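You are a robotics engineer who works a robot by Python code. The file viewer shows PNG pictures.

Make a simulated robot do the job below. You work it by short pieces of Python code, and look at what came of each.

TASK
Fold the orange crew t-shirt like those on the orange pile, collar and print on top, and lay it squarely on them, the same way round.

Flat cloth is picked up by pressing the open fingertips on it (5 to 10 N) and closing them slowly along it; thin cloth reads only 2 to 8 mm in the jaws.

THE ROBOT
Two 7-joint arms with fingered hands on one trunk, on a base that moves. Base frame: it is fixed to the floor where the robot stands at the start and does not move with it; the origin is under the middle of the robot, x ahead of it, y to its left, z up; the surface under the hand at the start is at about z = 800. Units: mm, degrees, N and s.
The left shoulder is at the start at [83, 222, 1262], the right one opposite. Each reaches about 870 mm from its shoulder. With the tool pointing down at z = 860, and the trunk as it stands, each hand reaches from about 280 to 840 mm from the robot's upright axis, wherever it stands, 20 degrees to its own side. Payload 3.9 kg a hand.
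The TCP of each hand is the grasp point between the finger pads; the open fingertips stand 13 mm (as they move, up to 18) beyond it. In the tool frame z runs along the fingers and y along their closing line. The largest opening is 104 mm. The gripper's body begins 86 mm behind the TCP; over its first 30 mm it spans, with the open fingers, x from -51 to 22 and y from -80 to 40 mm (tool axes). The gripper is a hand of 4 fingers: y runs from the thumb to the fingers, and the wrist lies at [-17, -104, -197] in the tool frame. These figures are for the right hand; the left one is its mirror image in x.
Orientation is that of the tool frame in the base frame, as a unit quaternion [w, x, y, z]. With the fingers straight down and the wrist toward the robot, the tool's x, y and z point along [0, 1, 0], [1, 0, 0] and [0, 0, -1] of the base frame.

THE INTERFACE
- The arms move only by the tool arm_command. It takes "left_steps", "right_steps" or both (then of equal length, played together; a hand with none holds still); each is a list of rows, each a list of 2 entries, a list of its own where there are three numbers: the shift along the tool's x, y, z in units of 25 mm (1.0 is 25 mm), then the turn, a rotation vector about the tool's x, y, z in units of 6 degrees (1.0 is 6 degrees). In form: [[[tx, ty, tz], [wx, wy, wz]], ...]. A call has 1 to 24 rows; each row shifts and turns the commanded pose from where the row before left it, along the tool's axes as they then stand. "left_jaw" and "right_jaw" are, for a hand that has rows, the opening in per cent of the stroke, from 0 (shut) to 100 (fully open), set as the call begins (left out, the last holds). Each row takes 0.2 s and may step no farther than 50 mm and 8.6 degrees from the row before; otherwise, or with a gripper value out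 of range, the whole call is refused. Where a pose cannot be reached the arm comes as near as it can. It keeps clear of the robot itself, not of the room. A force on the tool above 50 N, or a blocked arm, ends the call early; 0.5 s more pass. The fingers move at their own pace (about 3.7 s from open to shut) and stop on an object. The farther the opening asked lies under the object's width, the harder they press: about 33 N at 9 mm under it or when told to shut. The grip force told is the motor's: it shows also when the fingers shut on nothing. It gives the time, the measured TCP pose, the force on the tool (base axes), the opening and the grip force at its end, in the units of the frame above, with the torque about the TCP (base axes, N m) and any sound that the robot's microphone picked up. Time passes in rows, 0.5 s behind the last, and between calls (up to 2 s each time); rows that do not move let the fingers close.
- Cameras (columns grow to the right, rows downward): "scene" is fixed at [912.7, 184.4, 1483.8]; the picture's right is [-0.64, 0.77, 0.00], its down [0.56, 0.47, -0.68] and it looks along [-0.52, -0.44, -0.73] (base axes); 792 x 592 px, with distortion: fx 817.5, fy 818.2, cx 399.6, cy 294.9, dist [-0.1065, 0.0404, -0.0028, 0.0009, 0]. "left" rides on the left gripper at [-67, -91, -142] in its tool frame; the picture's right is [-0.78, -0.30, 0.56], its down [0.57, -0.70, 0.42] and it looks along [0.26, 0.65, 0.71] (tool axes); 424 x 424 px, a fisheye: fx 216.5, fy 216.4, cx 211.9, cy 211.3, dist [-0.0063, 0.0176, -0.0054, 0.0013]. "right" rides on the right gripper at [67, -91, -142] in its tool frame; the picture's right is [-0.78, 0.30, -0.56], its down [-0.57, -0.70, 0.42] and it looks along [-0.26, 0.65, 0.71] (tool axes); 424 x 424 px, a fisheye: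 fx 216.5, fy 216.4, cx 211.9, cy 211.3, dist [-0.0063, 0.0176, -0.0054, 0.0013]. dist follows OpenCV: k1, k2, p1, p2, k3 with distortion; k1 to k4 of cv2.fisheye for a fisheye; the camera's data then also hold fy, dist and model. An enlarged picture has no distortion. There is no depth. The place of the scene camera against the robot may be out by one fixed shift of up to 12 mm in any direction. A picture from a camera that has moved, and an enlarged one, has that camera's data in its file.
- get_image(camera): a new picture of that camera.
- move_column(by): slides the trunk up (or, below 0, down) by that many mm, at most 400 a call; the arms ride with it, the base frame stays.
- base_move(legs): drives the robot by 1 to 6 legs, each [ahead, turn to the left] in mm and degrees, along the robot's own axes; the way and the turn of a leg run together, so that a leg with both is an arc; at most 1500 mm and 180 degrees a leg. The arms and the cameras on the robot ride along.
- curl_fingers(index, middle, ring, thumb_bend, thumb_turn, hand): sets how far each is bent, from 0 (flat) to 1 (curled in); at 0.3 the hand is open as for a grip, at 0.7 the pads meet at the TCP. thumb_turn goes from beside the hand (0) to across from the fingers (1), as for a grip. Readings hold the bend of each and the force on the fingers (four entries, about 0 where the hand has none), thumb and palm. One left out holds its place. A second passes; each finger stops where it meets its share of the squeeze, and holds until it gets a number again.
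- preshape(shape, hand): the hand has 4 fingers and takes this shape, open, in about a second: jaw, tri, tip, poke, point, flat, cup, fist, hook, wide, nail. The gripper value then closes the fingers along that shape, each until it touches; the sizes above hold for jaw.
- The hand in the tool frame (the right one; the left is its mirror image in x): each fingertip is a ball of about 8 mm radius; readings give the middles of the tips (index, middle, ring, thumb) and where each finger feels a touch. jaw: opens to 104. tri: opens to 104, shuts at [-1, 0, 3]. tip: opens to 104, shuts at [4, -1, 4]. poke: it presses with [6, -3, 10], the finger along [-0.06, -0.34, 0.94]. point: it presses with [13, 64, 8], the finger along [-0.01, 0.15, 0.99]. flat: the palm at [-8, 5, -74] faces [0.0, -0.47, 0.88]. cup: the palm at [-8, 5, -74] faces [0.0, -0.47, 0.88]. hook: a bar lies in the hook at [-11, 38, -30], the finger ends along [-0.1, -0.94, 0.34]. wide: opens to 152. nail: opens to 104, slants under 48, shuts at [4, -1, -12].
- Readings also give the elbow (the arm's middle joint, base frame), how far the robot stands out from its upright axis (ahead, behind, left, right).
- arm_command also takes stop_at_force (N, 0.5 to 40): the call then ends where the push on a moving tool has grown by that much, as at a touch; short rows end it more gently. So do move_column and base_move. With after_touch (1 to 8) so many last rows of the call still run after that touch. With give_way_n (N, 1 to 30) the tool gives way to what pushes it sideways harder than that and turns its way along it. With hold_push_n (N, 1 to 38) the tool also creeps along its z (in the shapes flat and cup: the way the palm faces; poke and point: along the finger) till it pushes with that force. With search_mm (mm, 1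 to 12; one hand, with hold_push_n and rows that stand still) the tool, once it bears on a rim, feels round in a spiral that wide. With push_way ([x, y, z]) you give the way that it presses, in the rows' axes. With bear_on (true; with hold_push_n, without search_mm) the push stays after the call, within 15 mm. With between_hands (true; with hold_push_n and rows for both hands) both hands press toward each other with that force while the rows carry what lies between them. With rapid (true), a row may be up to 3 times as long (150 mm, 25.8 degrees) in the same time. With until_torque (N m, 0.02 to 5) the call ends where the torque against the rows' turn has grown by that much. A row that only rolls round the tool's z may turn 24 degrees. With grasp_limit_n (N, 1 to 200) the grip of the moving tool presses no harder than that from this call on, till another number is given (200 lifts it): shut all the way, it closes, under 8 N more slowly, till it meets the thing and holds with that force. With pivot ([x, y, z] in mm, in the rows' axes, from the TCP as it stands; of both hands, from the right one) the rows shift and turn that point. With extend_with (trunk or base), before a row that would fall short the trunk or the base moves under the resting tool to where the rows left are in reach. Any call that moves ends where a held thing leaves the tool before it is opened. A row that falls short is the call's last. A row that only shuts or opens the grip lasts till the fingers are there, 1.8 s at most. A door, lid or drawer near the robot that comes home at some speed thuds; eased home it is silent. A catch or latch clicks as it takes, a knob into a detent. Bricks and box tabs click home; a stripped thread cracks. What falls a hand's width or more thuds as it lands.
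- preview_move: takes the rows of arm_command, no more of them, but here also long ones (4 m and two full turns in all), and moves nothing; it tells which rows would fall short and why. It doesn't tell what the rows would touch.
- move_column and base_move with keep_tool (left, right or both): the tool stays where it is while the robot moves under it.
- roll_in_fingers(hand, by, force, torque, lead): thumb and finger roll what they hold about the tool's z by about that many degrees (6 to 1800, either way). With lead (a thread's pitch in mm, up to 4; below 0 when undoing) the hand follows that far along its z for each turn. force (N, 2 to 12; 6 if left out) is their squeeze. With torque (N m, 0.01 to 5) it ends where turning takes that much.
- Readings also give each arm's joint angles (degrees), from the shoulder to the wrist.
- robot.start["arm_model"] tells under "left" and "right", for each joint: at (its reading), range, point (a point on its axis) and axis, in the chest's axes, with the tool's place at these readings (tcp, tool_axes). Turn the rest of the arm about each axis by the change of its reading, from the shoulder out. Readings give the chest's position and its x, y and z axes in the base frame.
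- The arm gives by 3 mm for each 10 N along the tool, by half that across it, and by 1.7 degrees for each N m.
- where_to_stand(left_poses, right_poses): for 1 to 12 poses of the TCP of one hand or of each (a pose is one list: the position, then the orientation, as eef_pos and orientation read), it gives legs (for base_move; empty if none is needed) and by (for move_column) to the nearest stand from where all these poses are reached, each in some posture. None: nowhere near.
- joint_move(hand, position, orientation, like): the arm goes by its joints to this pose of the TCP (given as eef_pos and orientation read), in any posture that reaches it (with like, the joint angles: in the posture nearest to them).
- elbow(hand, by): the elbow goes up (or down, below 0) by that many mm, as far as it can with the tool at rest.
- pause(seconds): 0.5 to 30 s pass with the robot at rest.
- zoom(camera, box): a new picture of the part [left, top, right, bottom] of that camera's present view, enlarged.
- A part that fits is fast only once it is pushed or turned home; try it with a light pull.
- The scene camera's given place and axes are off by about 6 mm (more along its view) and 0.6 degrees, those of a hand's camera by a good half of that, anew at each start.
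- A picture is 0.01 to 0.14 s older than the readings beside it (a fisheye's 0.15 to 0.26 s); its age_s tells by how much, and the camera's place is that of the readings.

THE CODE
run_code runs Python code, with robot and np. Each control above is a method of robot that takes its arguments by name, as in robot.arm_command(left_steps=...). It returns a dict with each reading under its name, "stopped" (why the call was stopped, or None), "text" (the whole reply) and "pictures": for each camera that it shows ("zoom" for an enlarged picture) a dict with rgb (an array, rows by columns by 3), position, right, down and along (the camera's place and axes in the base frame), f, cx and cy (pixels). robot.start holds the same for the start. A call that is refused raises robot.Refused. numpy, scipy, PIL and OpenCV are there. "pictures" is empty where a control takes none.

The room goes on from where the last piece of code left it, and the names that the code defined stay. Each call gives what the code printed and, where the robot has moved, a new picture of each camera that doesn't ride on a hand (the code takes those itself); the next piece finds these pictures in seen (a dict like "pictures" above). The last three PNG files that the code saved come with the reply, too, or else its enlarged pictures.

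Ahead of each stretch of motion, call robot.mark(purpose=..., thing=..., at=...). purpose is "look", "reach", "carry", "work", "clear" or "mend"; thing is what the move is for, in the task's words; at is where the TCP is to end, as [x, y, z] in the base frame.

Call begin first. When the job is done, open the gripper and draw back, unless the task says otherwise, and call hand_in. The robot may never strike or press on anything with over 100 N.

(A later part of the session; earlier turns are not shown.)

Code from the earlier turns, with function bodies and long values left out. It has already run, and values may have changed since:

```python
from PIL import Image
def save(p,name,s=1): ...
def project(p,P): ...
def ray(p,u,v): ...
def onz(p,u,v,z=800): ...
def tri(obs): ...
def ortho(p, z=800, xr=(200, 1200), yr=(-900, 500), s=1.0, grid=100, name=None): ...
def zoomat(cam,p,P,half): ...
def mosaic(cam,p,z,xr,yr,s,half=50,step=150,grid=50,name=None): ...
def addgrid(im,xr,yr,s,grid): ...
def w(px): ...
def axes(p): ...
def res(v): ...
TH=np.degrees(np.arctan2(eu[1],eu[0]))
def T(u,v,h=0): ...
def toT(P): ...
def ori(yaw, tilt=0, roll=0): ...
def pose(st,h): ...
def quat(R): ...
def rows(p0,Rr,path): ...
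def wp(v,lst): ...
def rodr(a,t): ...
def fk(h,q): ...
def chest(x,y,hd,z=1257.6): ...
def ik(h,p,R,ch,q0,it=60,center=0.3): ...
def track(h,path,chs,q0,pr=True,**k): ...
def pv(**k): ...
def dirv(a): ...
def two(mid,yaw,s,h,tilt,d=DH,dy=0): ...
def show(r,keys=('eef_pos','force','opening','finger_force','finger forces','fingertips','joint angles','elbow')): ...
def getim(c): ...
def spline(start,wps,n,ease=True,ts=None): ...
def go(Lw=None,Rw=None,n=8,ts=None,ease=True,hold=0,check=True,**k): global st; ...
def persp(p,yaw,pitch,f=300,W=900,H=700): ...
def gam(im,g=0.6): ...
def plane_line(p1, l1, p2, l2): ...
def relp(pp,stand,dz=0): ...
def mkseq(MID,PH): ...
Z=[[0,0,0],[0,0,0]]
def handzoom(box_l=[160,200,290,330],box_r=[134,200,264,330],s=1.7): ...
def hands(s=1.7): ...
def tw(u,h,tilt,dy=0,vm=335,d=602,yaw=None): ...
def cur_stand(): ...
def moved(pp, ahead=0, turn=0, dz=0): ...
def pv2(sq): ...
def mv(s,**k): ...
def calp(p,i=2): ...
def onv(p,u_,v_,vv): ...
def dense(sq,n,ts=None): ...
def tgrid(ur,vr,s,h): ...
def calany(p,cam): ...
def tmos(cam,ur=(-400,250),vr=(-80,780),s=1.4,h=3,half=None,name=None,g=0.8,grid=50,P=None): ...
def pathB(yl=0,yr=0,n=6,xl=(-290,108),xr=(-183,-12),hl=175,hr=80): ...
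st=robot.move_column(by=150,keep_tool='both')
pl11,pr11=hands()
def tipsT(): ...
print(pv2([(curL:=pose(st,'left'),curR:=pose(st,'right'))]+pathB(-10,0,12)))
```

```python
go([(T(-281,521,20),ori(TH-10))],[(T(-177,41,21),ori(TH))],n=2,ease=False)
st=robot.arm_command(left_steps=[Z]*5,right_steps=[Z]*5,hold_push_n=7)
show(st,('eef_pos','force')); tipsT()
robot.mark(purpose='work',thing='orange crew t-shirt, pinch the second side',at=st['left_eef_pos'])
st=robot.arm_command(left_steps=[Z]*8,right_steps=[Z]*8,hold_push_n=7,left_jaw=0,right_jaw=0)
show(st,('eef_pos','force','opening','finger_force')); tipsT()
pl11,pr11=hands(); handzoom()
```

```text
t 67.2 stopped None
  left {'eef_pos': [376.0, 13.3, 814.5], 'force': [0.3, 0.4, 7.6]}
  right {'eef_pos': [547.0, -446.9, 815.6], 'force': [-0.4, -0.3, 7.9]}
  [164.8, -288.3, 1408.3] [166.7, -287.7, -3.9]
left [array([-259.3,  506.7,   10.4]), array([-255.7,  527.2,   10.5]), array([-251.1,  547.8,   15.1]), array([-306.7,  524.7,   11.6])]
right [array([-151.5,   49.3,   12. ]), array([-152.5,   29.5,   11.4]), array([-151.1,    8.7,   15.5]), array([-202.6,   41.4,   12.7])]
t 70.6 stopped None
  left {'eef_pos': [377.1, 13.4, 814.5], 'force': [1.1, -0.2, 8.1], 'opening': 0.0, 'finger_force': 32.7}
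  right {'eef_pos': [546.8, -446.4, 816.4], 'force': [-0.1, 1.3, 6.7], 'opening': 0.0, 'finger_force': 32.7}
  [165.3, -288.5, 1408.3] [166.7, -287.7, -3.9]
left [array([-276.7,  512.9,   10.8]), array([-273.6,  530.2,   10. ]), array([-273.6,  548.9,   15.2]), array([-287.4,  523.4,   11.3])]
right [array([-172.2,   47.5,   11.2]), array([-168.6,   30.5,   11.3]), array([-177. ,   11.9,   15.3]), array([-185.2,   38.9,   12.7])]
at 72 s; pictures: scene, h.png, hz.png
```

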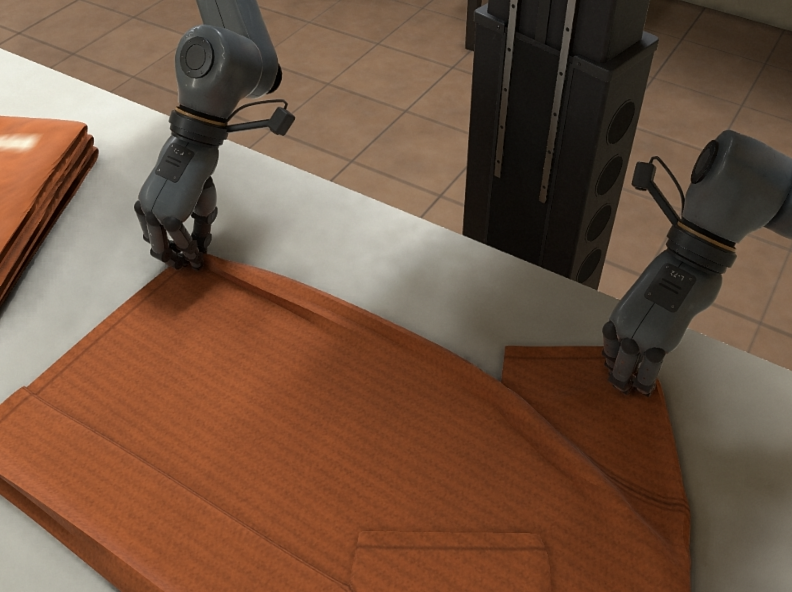

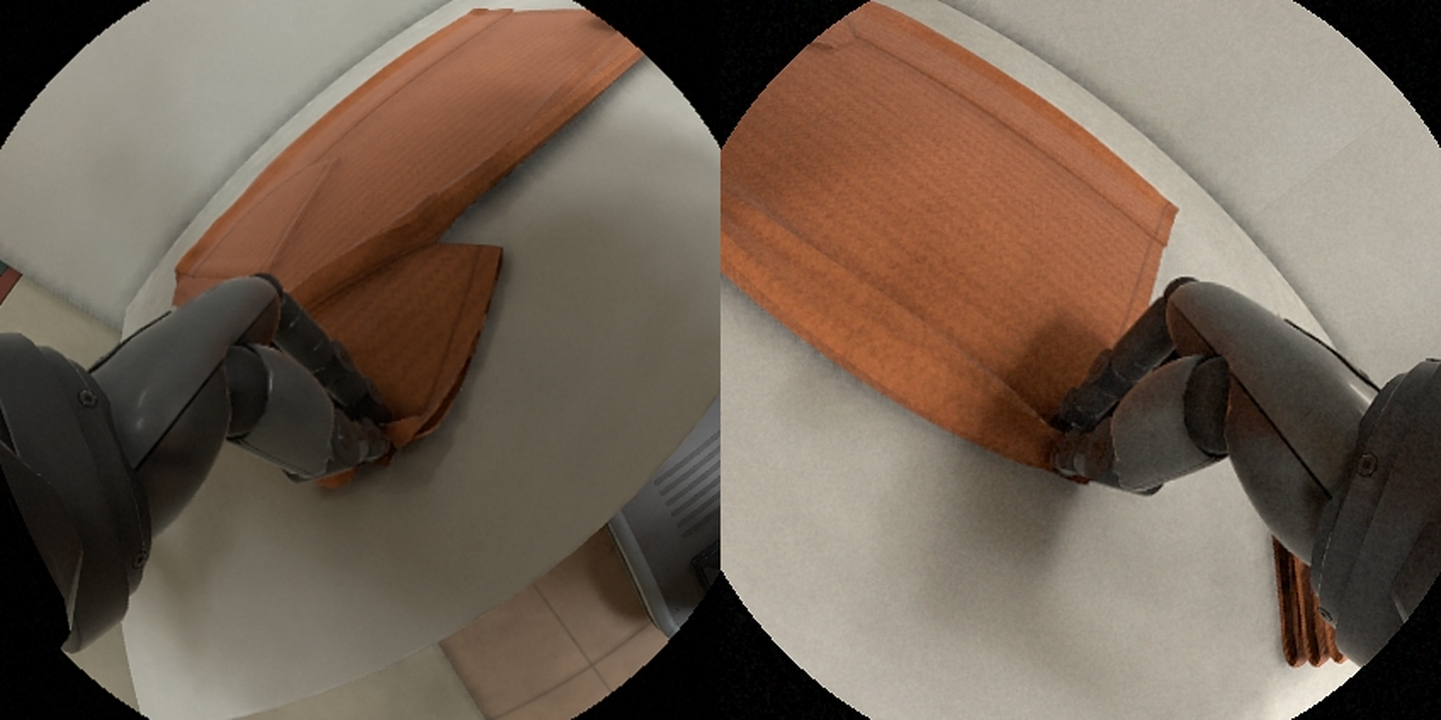

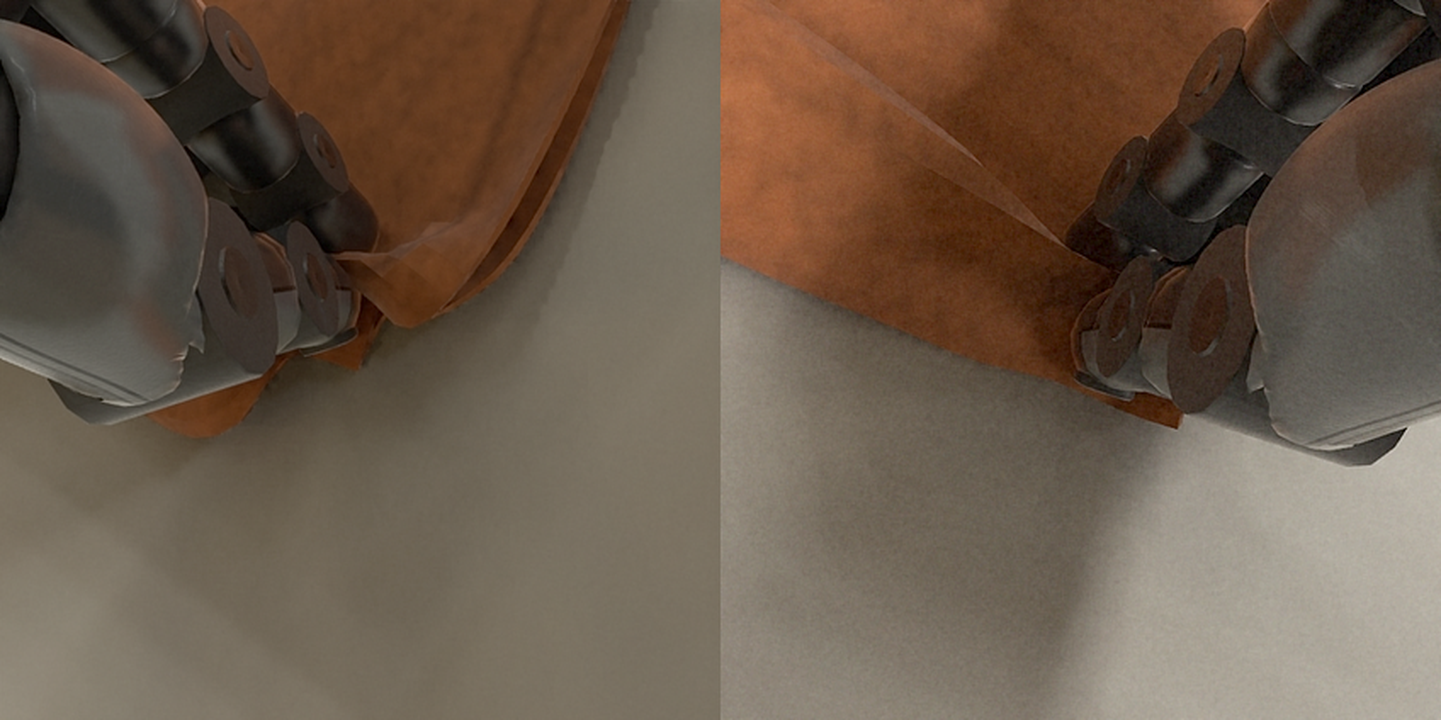

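```python
tmos('scene',name='a.png')
zz=robot.zoom(camera='left',box=[120,70,320,270])['pictures']['zoom']; Image.fromarray(gam(zz['rgb'],.7)).resize((848,848),Image.LANCZOS).save('z1.png')
```

```text
at 72 s; pictures: a.png, z1.png
```

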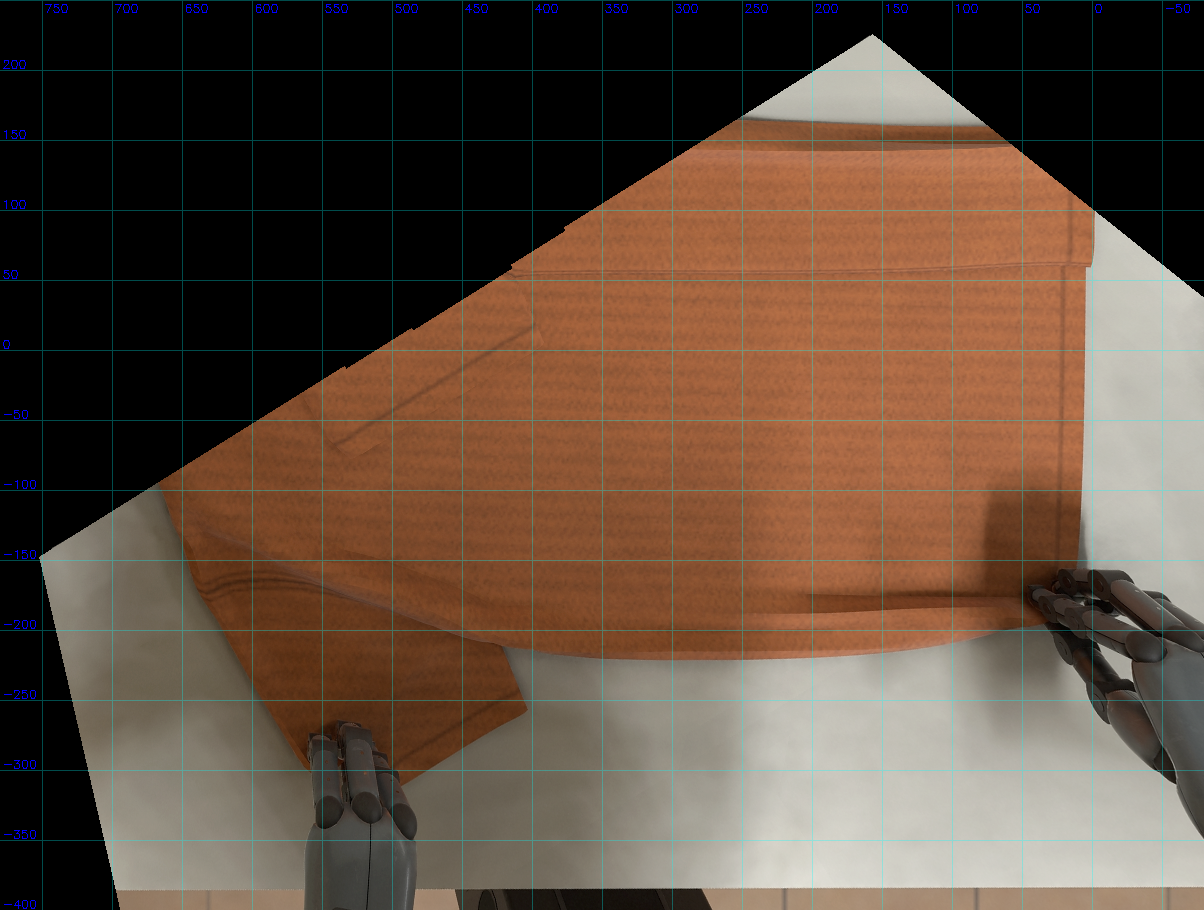

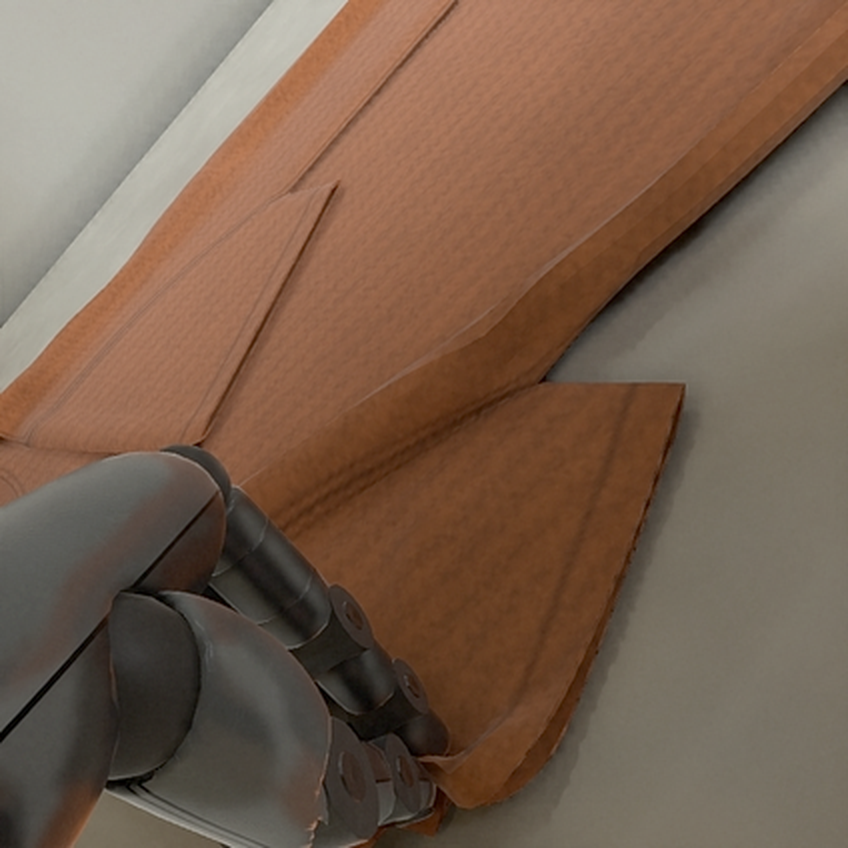

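```python
def pB(a,xl=(-280,72),xr=(-177,-32),hl=170,hr=85):
    c=(1-np.cos(a))/2
    return ((T(xl[0]+(xl[1]-xl[0])*c,521+3*np.sin(a),15+16*c+hl*np.sin(a)),ori(TH-10,-8*c)),(T(xr[0]+(xr[1]-xr[0])*c,40-4*np.sin(a),16+12*c+hr*np.sin(a)),ori(TH,-8*c)))
sq=[pB(a) for a in np.radians([15,35,55,75,95,115,135])]
robot.mark(purpose='work',thing='orange crew t-shirt, fold the second side in',at=list(map(float,pB(np.pi)[0][0])))
go([s[0] for s in sq],[s[1] for s in sq],n=20,ts=[0,15,35,55,75,95,115,135],hold=1)
show(st); print([l for l in st['text'].split('\n') if 'leant' in l]); print(toT(st['left_elbow']))
pl12,pr12=hands(); tmos('scene',name='a.png')
```

```text
t 76.7 stopped None
  left {'eef_pos': [673.7, 58.6, 945.4], 'force': [0.1, 0.0, -0.1], 'opening': 0.0, 'finger_force': 33.0, 'finger forces': [0.0, 0.0, 0.0, 0.0, 0.1, 0.0], 'fingertips': [[-7.5, 1.8, 4.4], [10.5, 6.0, 5.1], [29.5, 1.4, -0.7], [3.9, -5.9, 2.1]], 'joint angles': [53.4, 85.7, -108.1, 104.7, 9.1, -21.3, 99.4], 'elbow': [388.1, 191.0, 1410.9]}
  right {'eef_pos': [669.8, -432.5, 882.5], 'force': [-0.3, 0.4, 0.0], 'opening': 0.0, 'finger_force': 32.9, 'finger forces': [0.0, 0.0, 0.1, 0.0, 0.1, 0.0], 'fingertips': [[6.9, 2.6, 4.4], [-10.8, 10.0, 4.6], [-29.1, -0.5, 1.1], [-5.0, -6.8, 4.1]], 'joint angles': [33.9, 44.5, -77.6, 94.6, 15.5, -48.3, 70.3], 'elbow': [376.0, -693.0, 1232.9]}
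  [166.4, -288.0, 1409.0] [166.7, -287.7, -3.9]
[]
[-244.2  694.4  610.9]
at 78 s; pictures: scene, h.png, a.png
```

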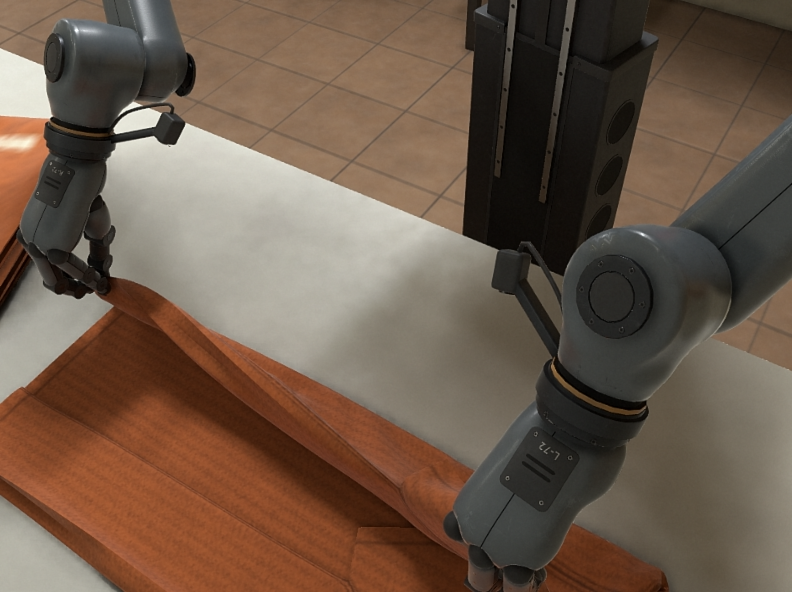

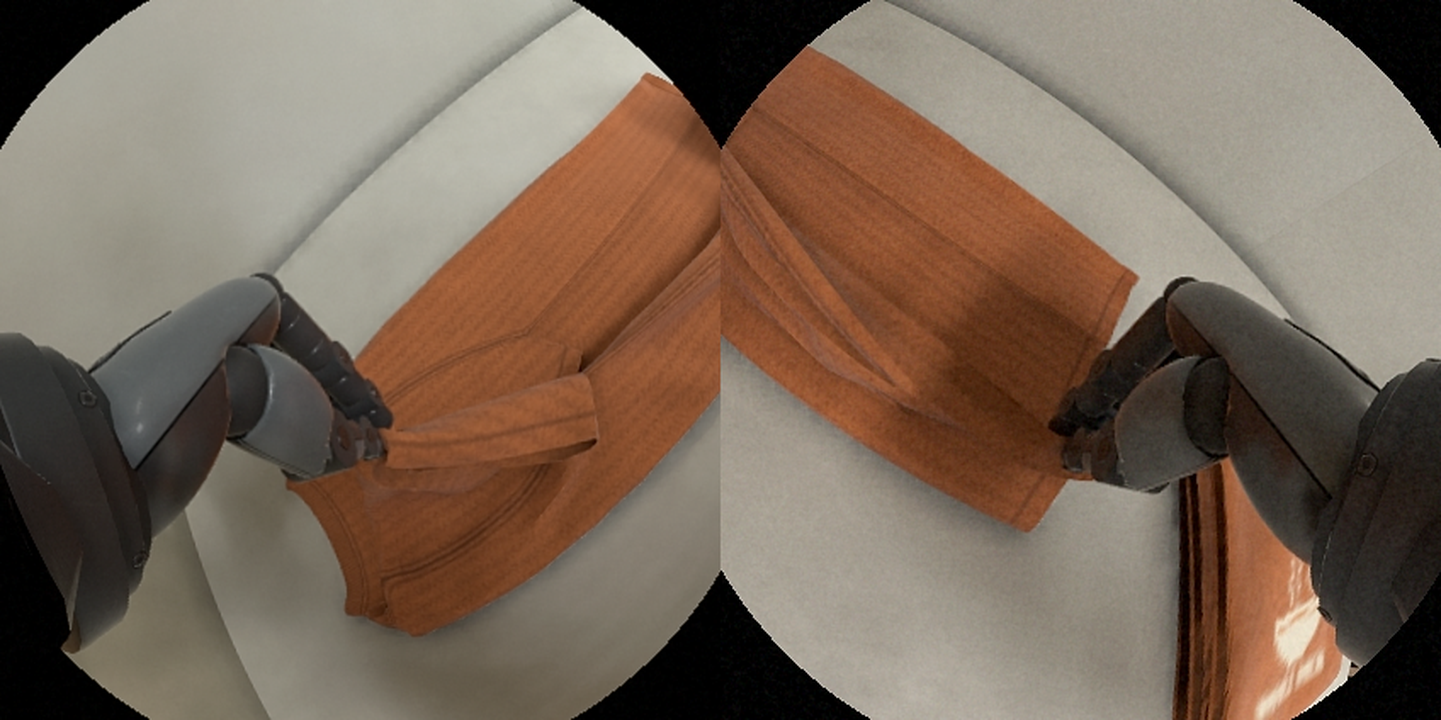

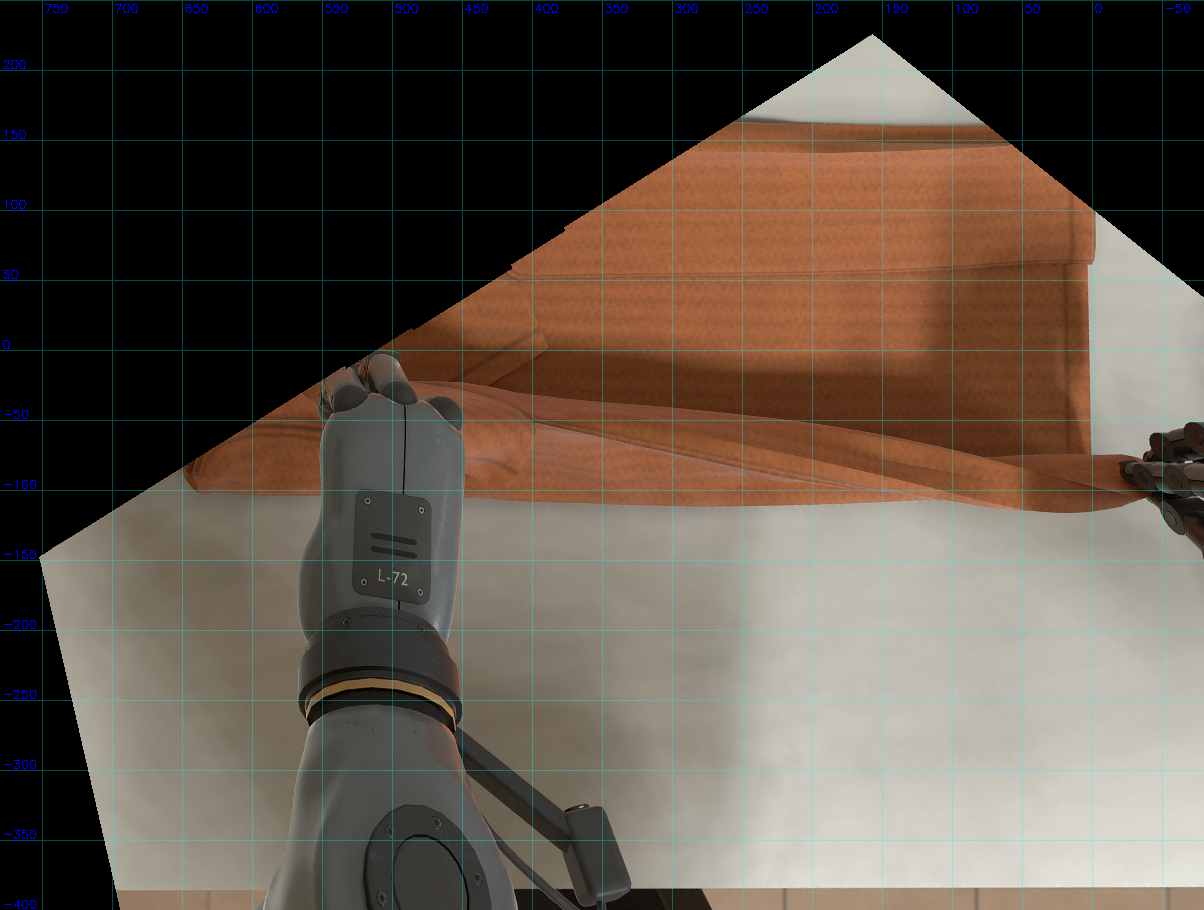

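```python
handzoom([190,160,424,394],[0,80,240,320],1.7)
zz=robot.zoom(camera='scene',box=[80,250,500,565])['pictures']['zoom']; Image.fromarray(gam(zz['rgb'],.7)).resize((1188,890),Image.LANCZOS).save('z1.png')
```

```text
at 78 s; pictures: hz.png, z1.png
```

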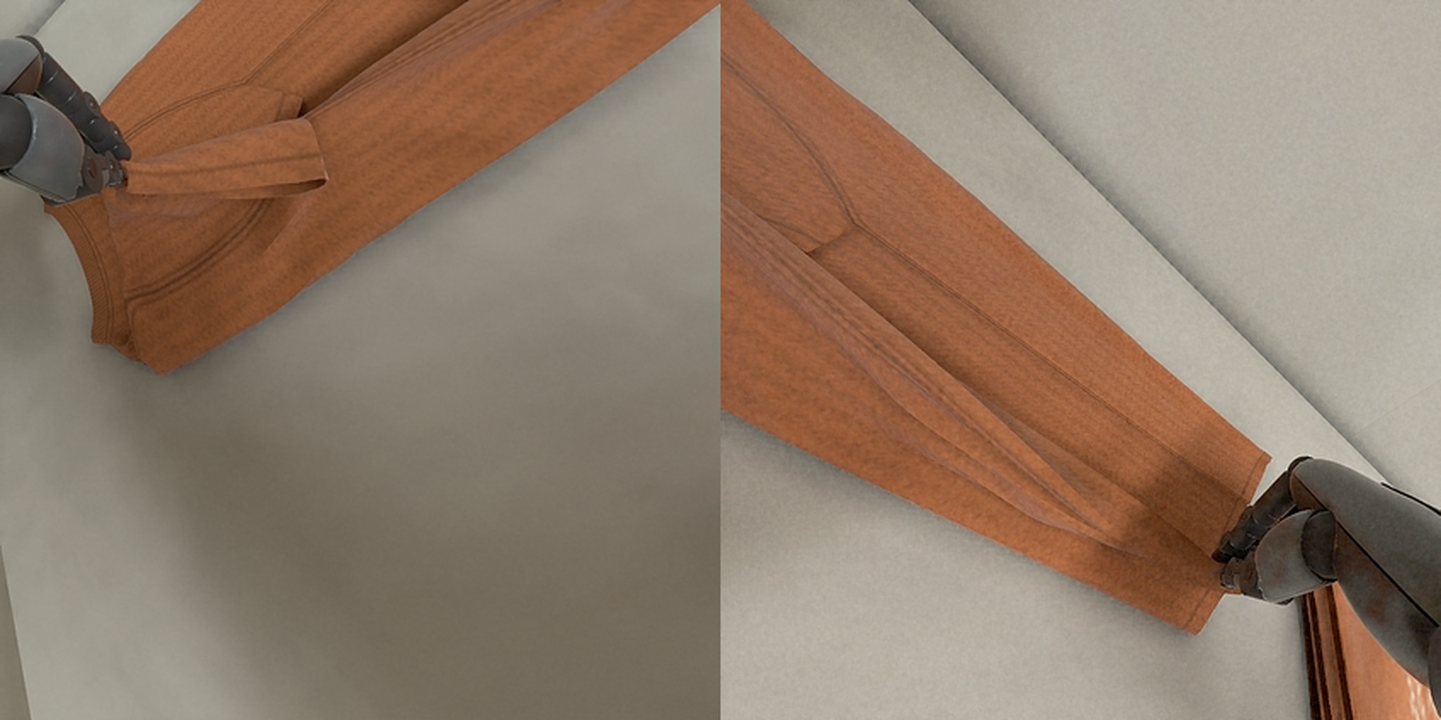

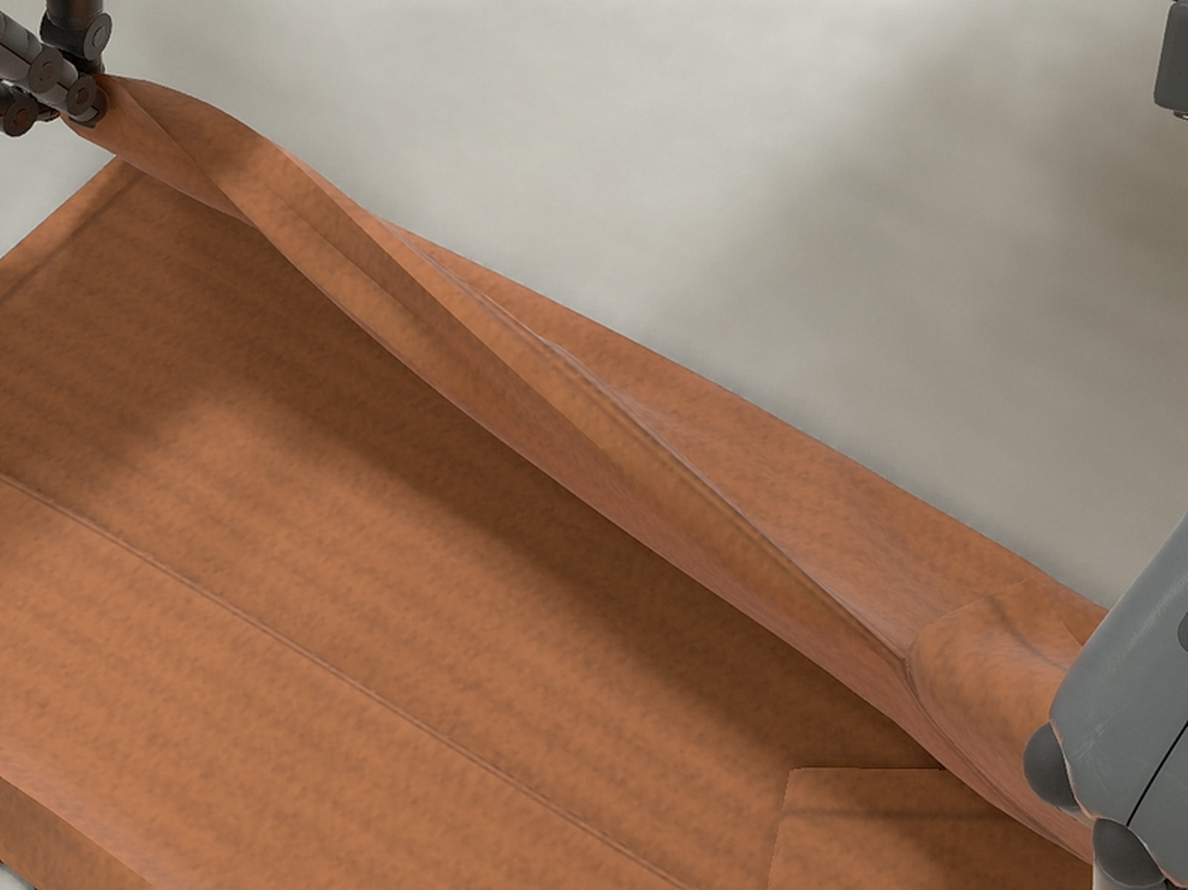

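```python
sq=[((T(60,526,85),ori(TH-10,-18)),(T(-36,36,55),ori(TH,-20))),((T(78,525,36),ori(TH-10,-25)),(T(-26,37,28),ori(TH,-28)))]
print(pv2(sq))
go([s[0] for s in sq],[s[1] for s in sq],n=9,hold=1)
show(st); print([l for l in st['text'].split('\n') if 'leant' in l])
pl12,pr12=hands(); tmos('scene',name='a.png')
```

```text
['every row is in reach']
t 79.9 stopped None
  left {'eef_pos': [730.1, 67.6, 835.8], 'force': [0.1, 0.4, 0.0], 'opening': 0.0, 'finger_force': 32.9, 'finger forces': [0.1, 0.0, 0.1, 0.1, 0.1, 0.1], 'fingertips': [[-7.5, 1.8, 4.4], [10.7, 6.3, 5.3], [29.5, 1.4, -0.7], [3.9, -5.9, 2.1]], 'joint angles': [65.3, 49.0, -125.0, 63.6, 105.1, -19.3, 29.2], 'elbow': [508.9, 70.0, 1340.0]}
  right {'eef_pos': [696.2, -429.5, 827.7], 'force': [0.1, 0.3, 0.6], 'opening': 0.0, 'finger_force': 33.0, 'finger forces': [0.0, 0.0, 0.0, 0.1, 0.0, 0.0], 'fingertips': [[6.9, 2.6, 4.4], [-10.8, 10.0, 4.6], [-29.1, -0.5, 1.1], [-5.6, -6.8, 1.8]], 'joint angles': [46.3, 26.7, -80.4, 64.3, 53.2, -52.4, 44.8], 'elbow': [442.0, -606.1, 1231.1]}
  [166.4, -289.0, 1407.7] [166.7, -287.7, -3.9]
[]
at 80 s; pictures: scene, h.png, a.png
```

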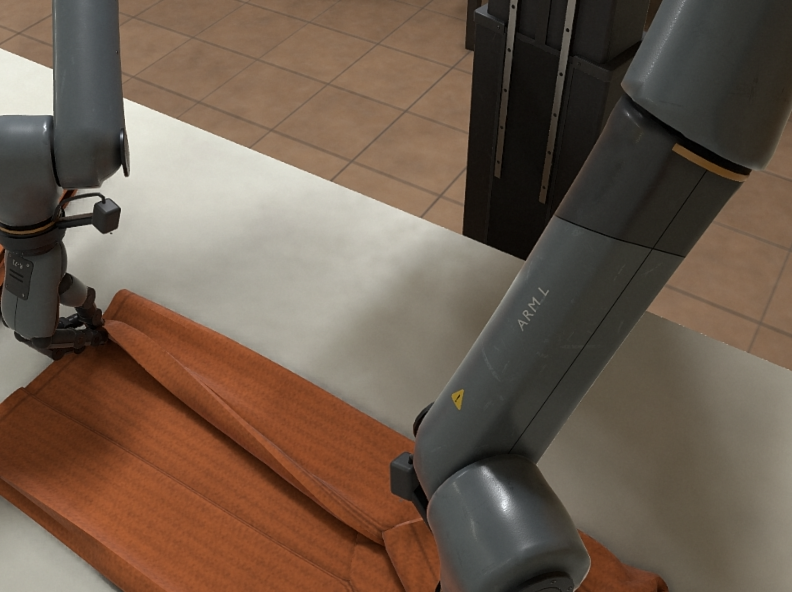

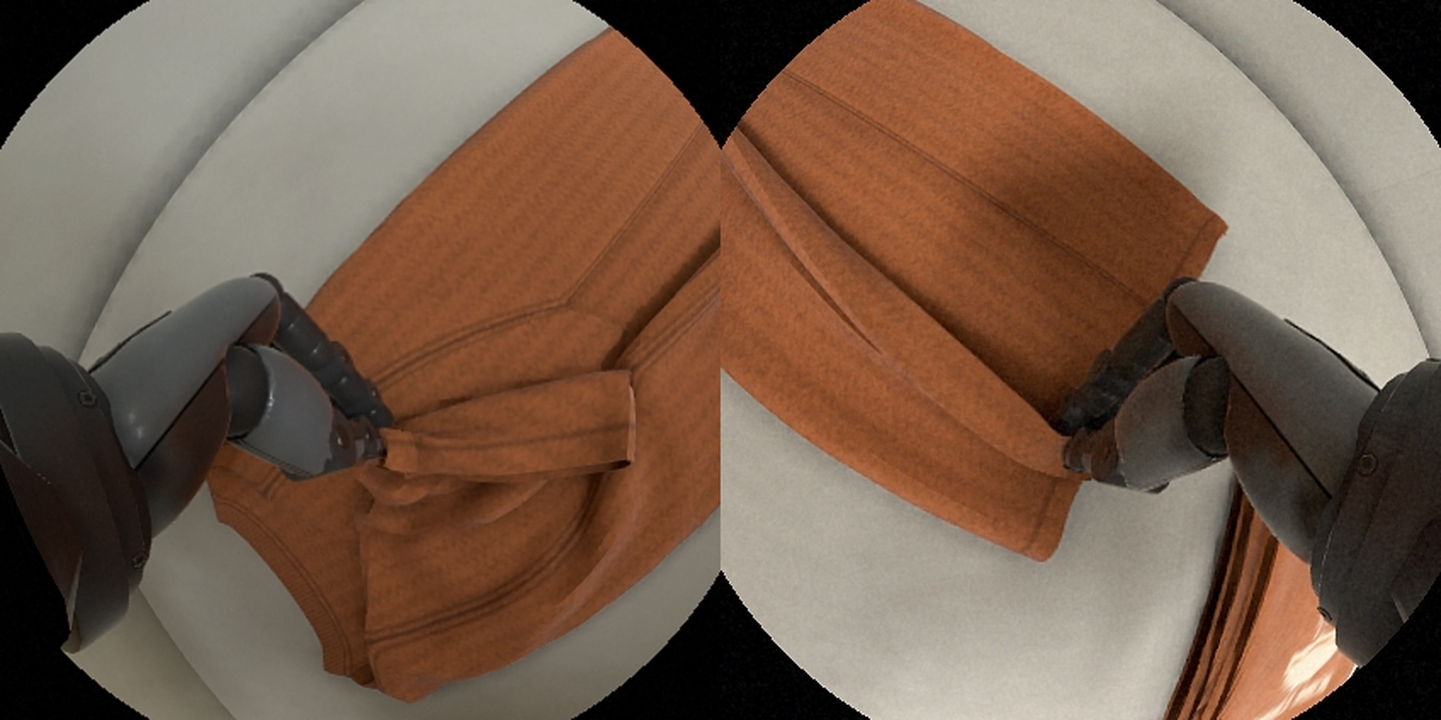

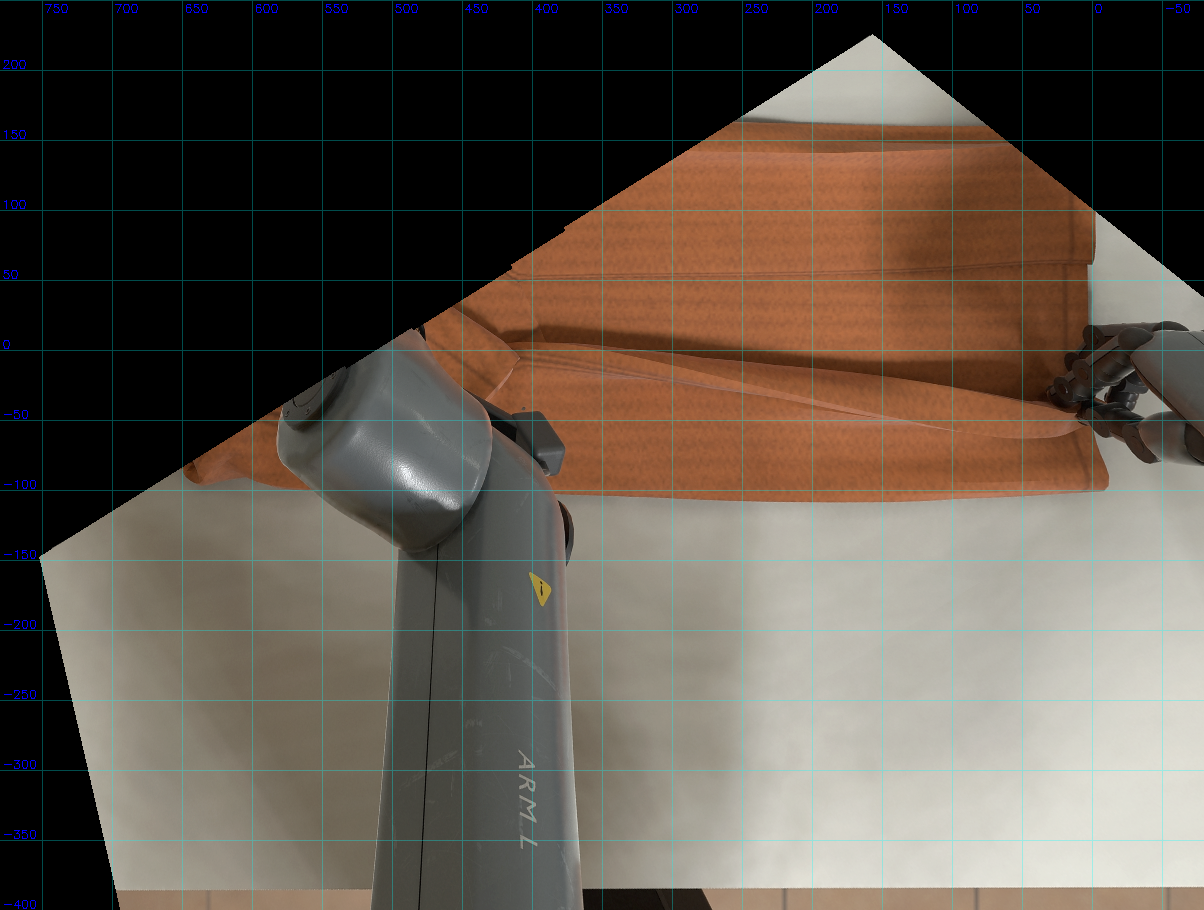

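```python
robot.mark(purpose='clear',thing='orange crew t-shirt, second side fold',at=list(map(float,T(90,500,120))))
st=robot.arm_command(left_steps=[Z]*4,right_steps=[Z]*4,left_jaw=33,right_jaw=33)
show(st,('eef_pos','force','opening')); tipsT()
pl12,pr12=hands(); handzoom([190,160,424,394],[0,110,240,350],1.7)
```

```text
t 82.0 stopped None
  left {'eef_pos': [729.7, 68.1, 835.8], 'force': [0.2, 0.0, 0.0], 'opening': 36.7}
  right {'eef_pos': [696.2, -429.0, 827.8], 'force': [-0.3, 0.2, 0.3], 'opening': 36.1}
  [166.6, -288.1, 1407.7] [166.7, -287.7, -3.9]
left [array([ 95.4, 512. ,  21.1]), array([ 99.3, 532.1,  21.2]), array([105. , 552.1,  25.3]), array([ 52.2, 529.2,  44.6])]
right [array([-5.7, 46.1, 12.7]), array([-5.3, 26.2, 12.6]), array([-3.6,  6.2, 16.1]), array([-50.2,  36.7,  38.1])]
at 82 s; pictures: scene, h.png, hz.png
```

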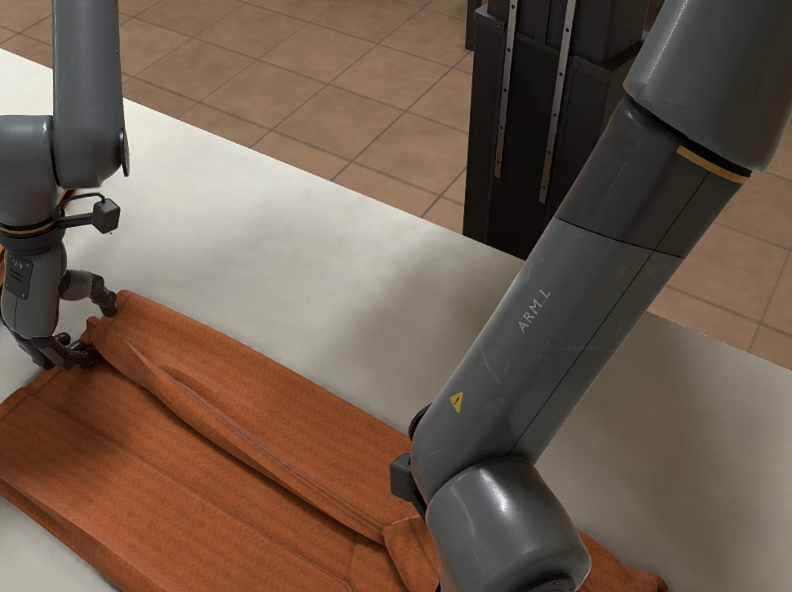

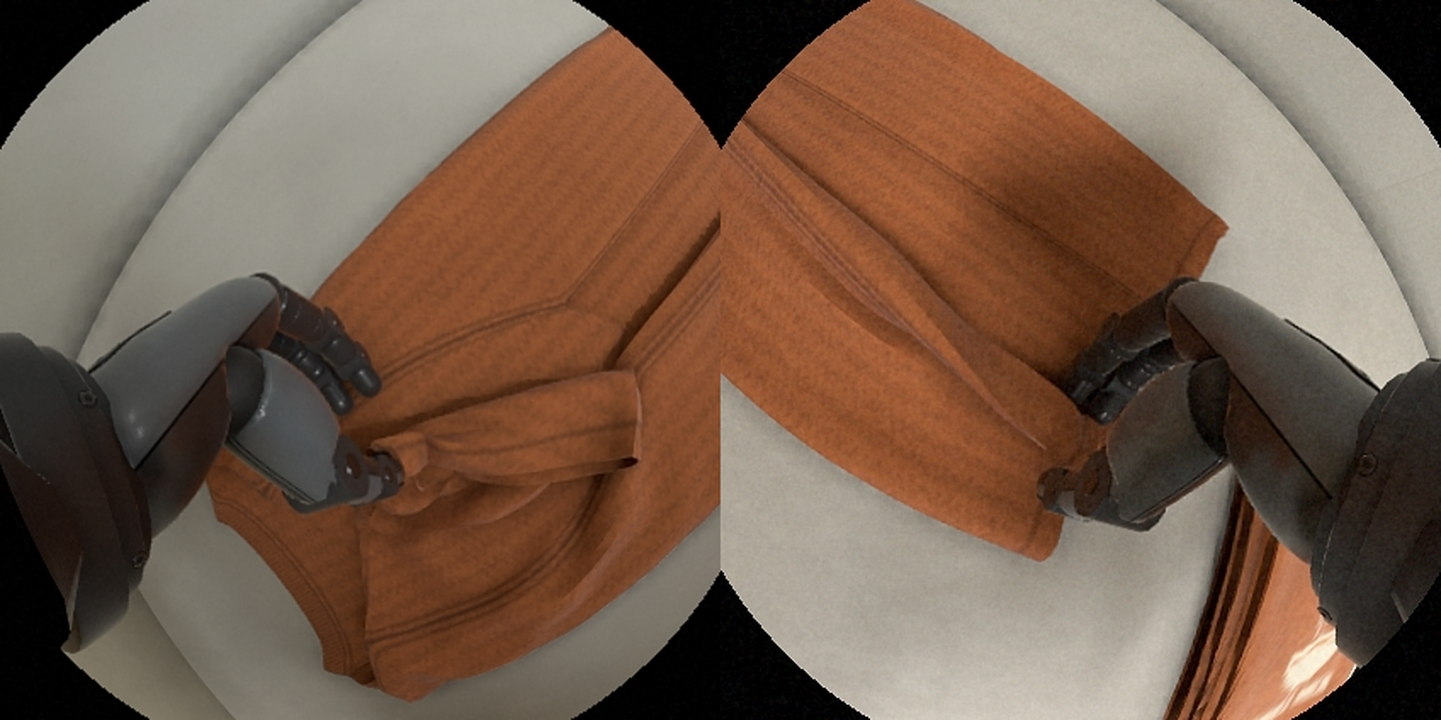

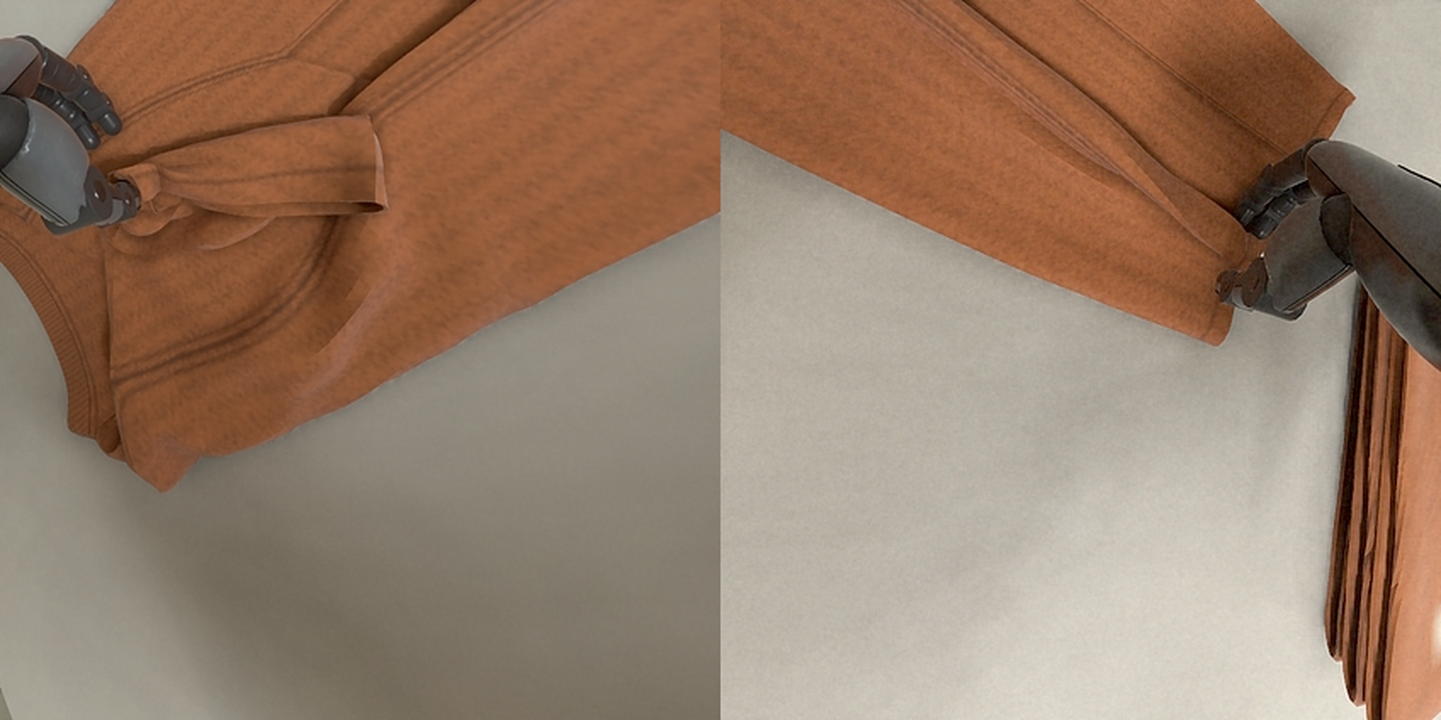

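```python
zs_=robot.zoom(camera='scene',box=[330,470,492,592])['pictures']['zoom']; Image.fromarray(gam(zs_['rgb'],.6)).save('z1.png')
zl_=robot.zoom(camera='left',box=[200,180,400,380])['pictures']['zoom']; Image.fromarray(gam(zl_['rgb'],.7)).resize((1060,1060),Image.LANCZOS).save('z2.png')
zl2=robot.zoom(camera='left',box=[320,195,400,295])['pictures']['zoom']; Image.fromarray(gam(zl2['rgb'],.7)).resize((848,848*zl2['rgb'].shape[0]//zl2['rgb'].shape[1]),Image.LANCZOS).save('z3.png')
print(zs_['rgb'].shape,zl_['rgb'].shape,zl2['rgb'].shape)
```

```text
(588, 792, 3) (424, 424, 3) (424, 424, 3)
at 82 s; pictures: z1.png, z2.png, z3.png
```

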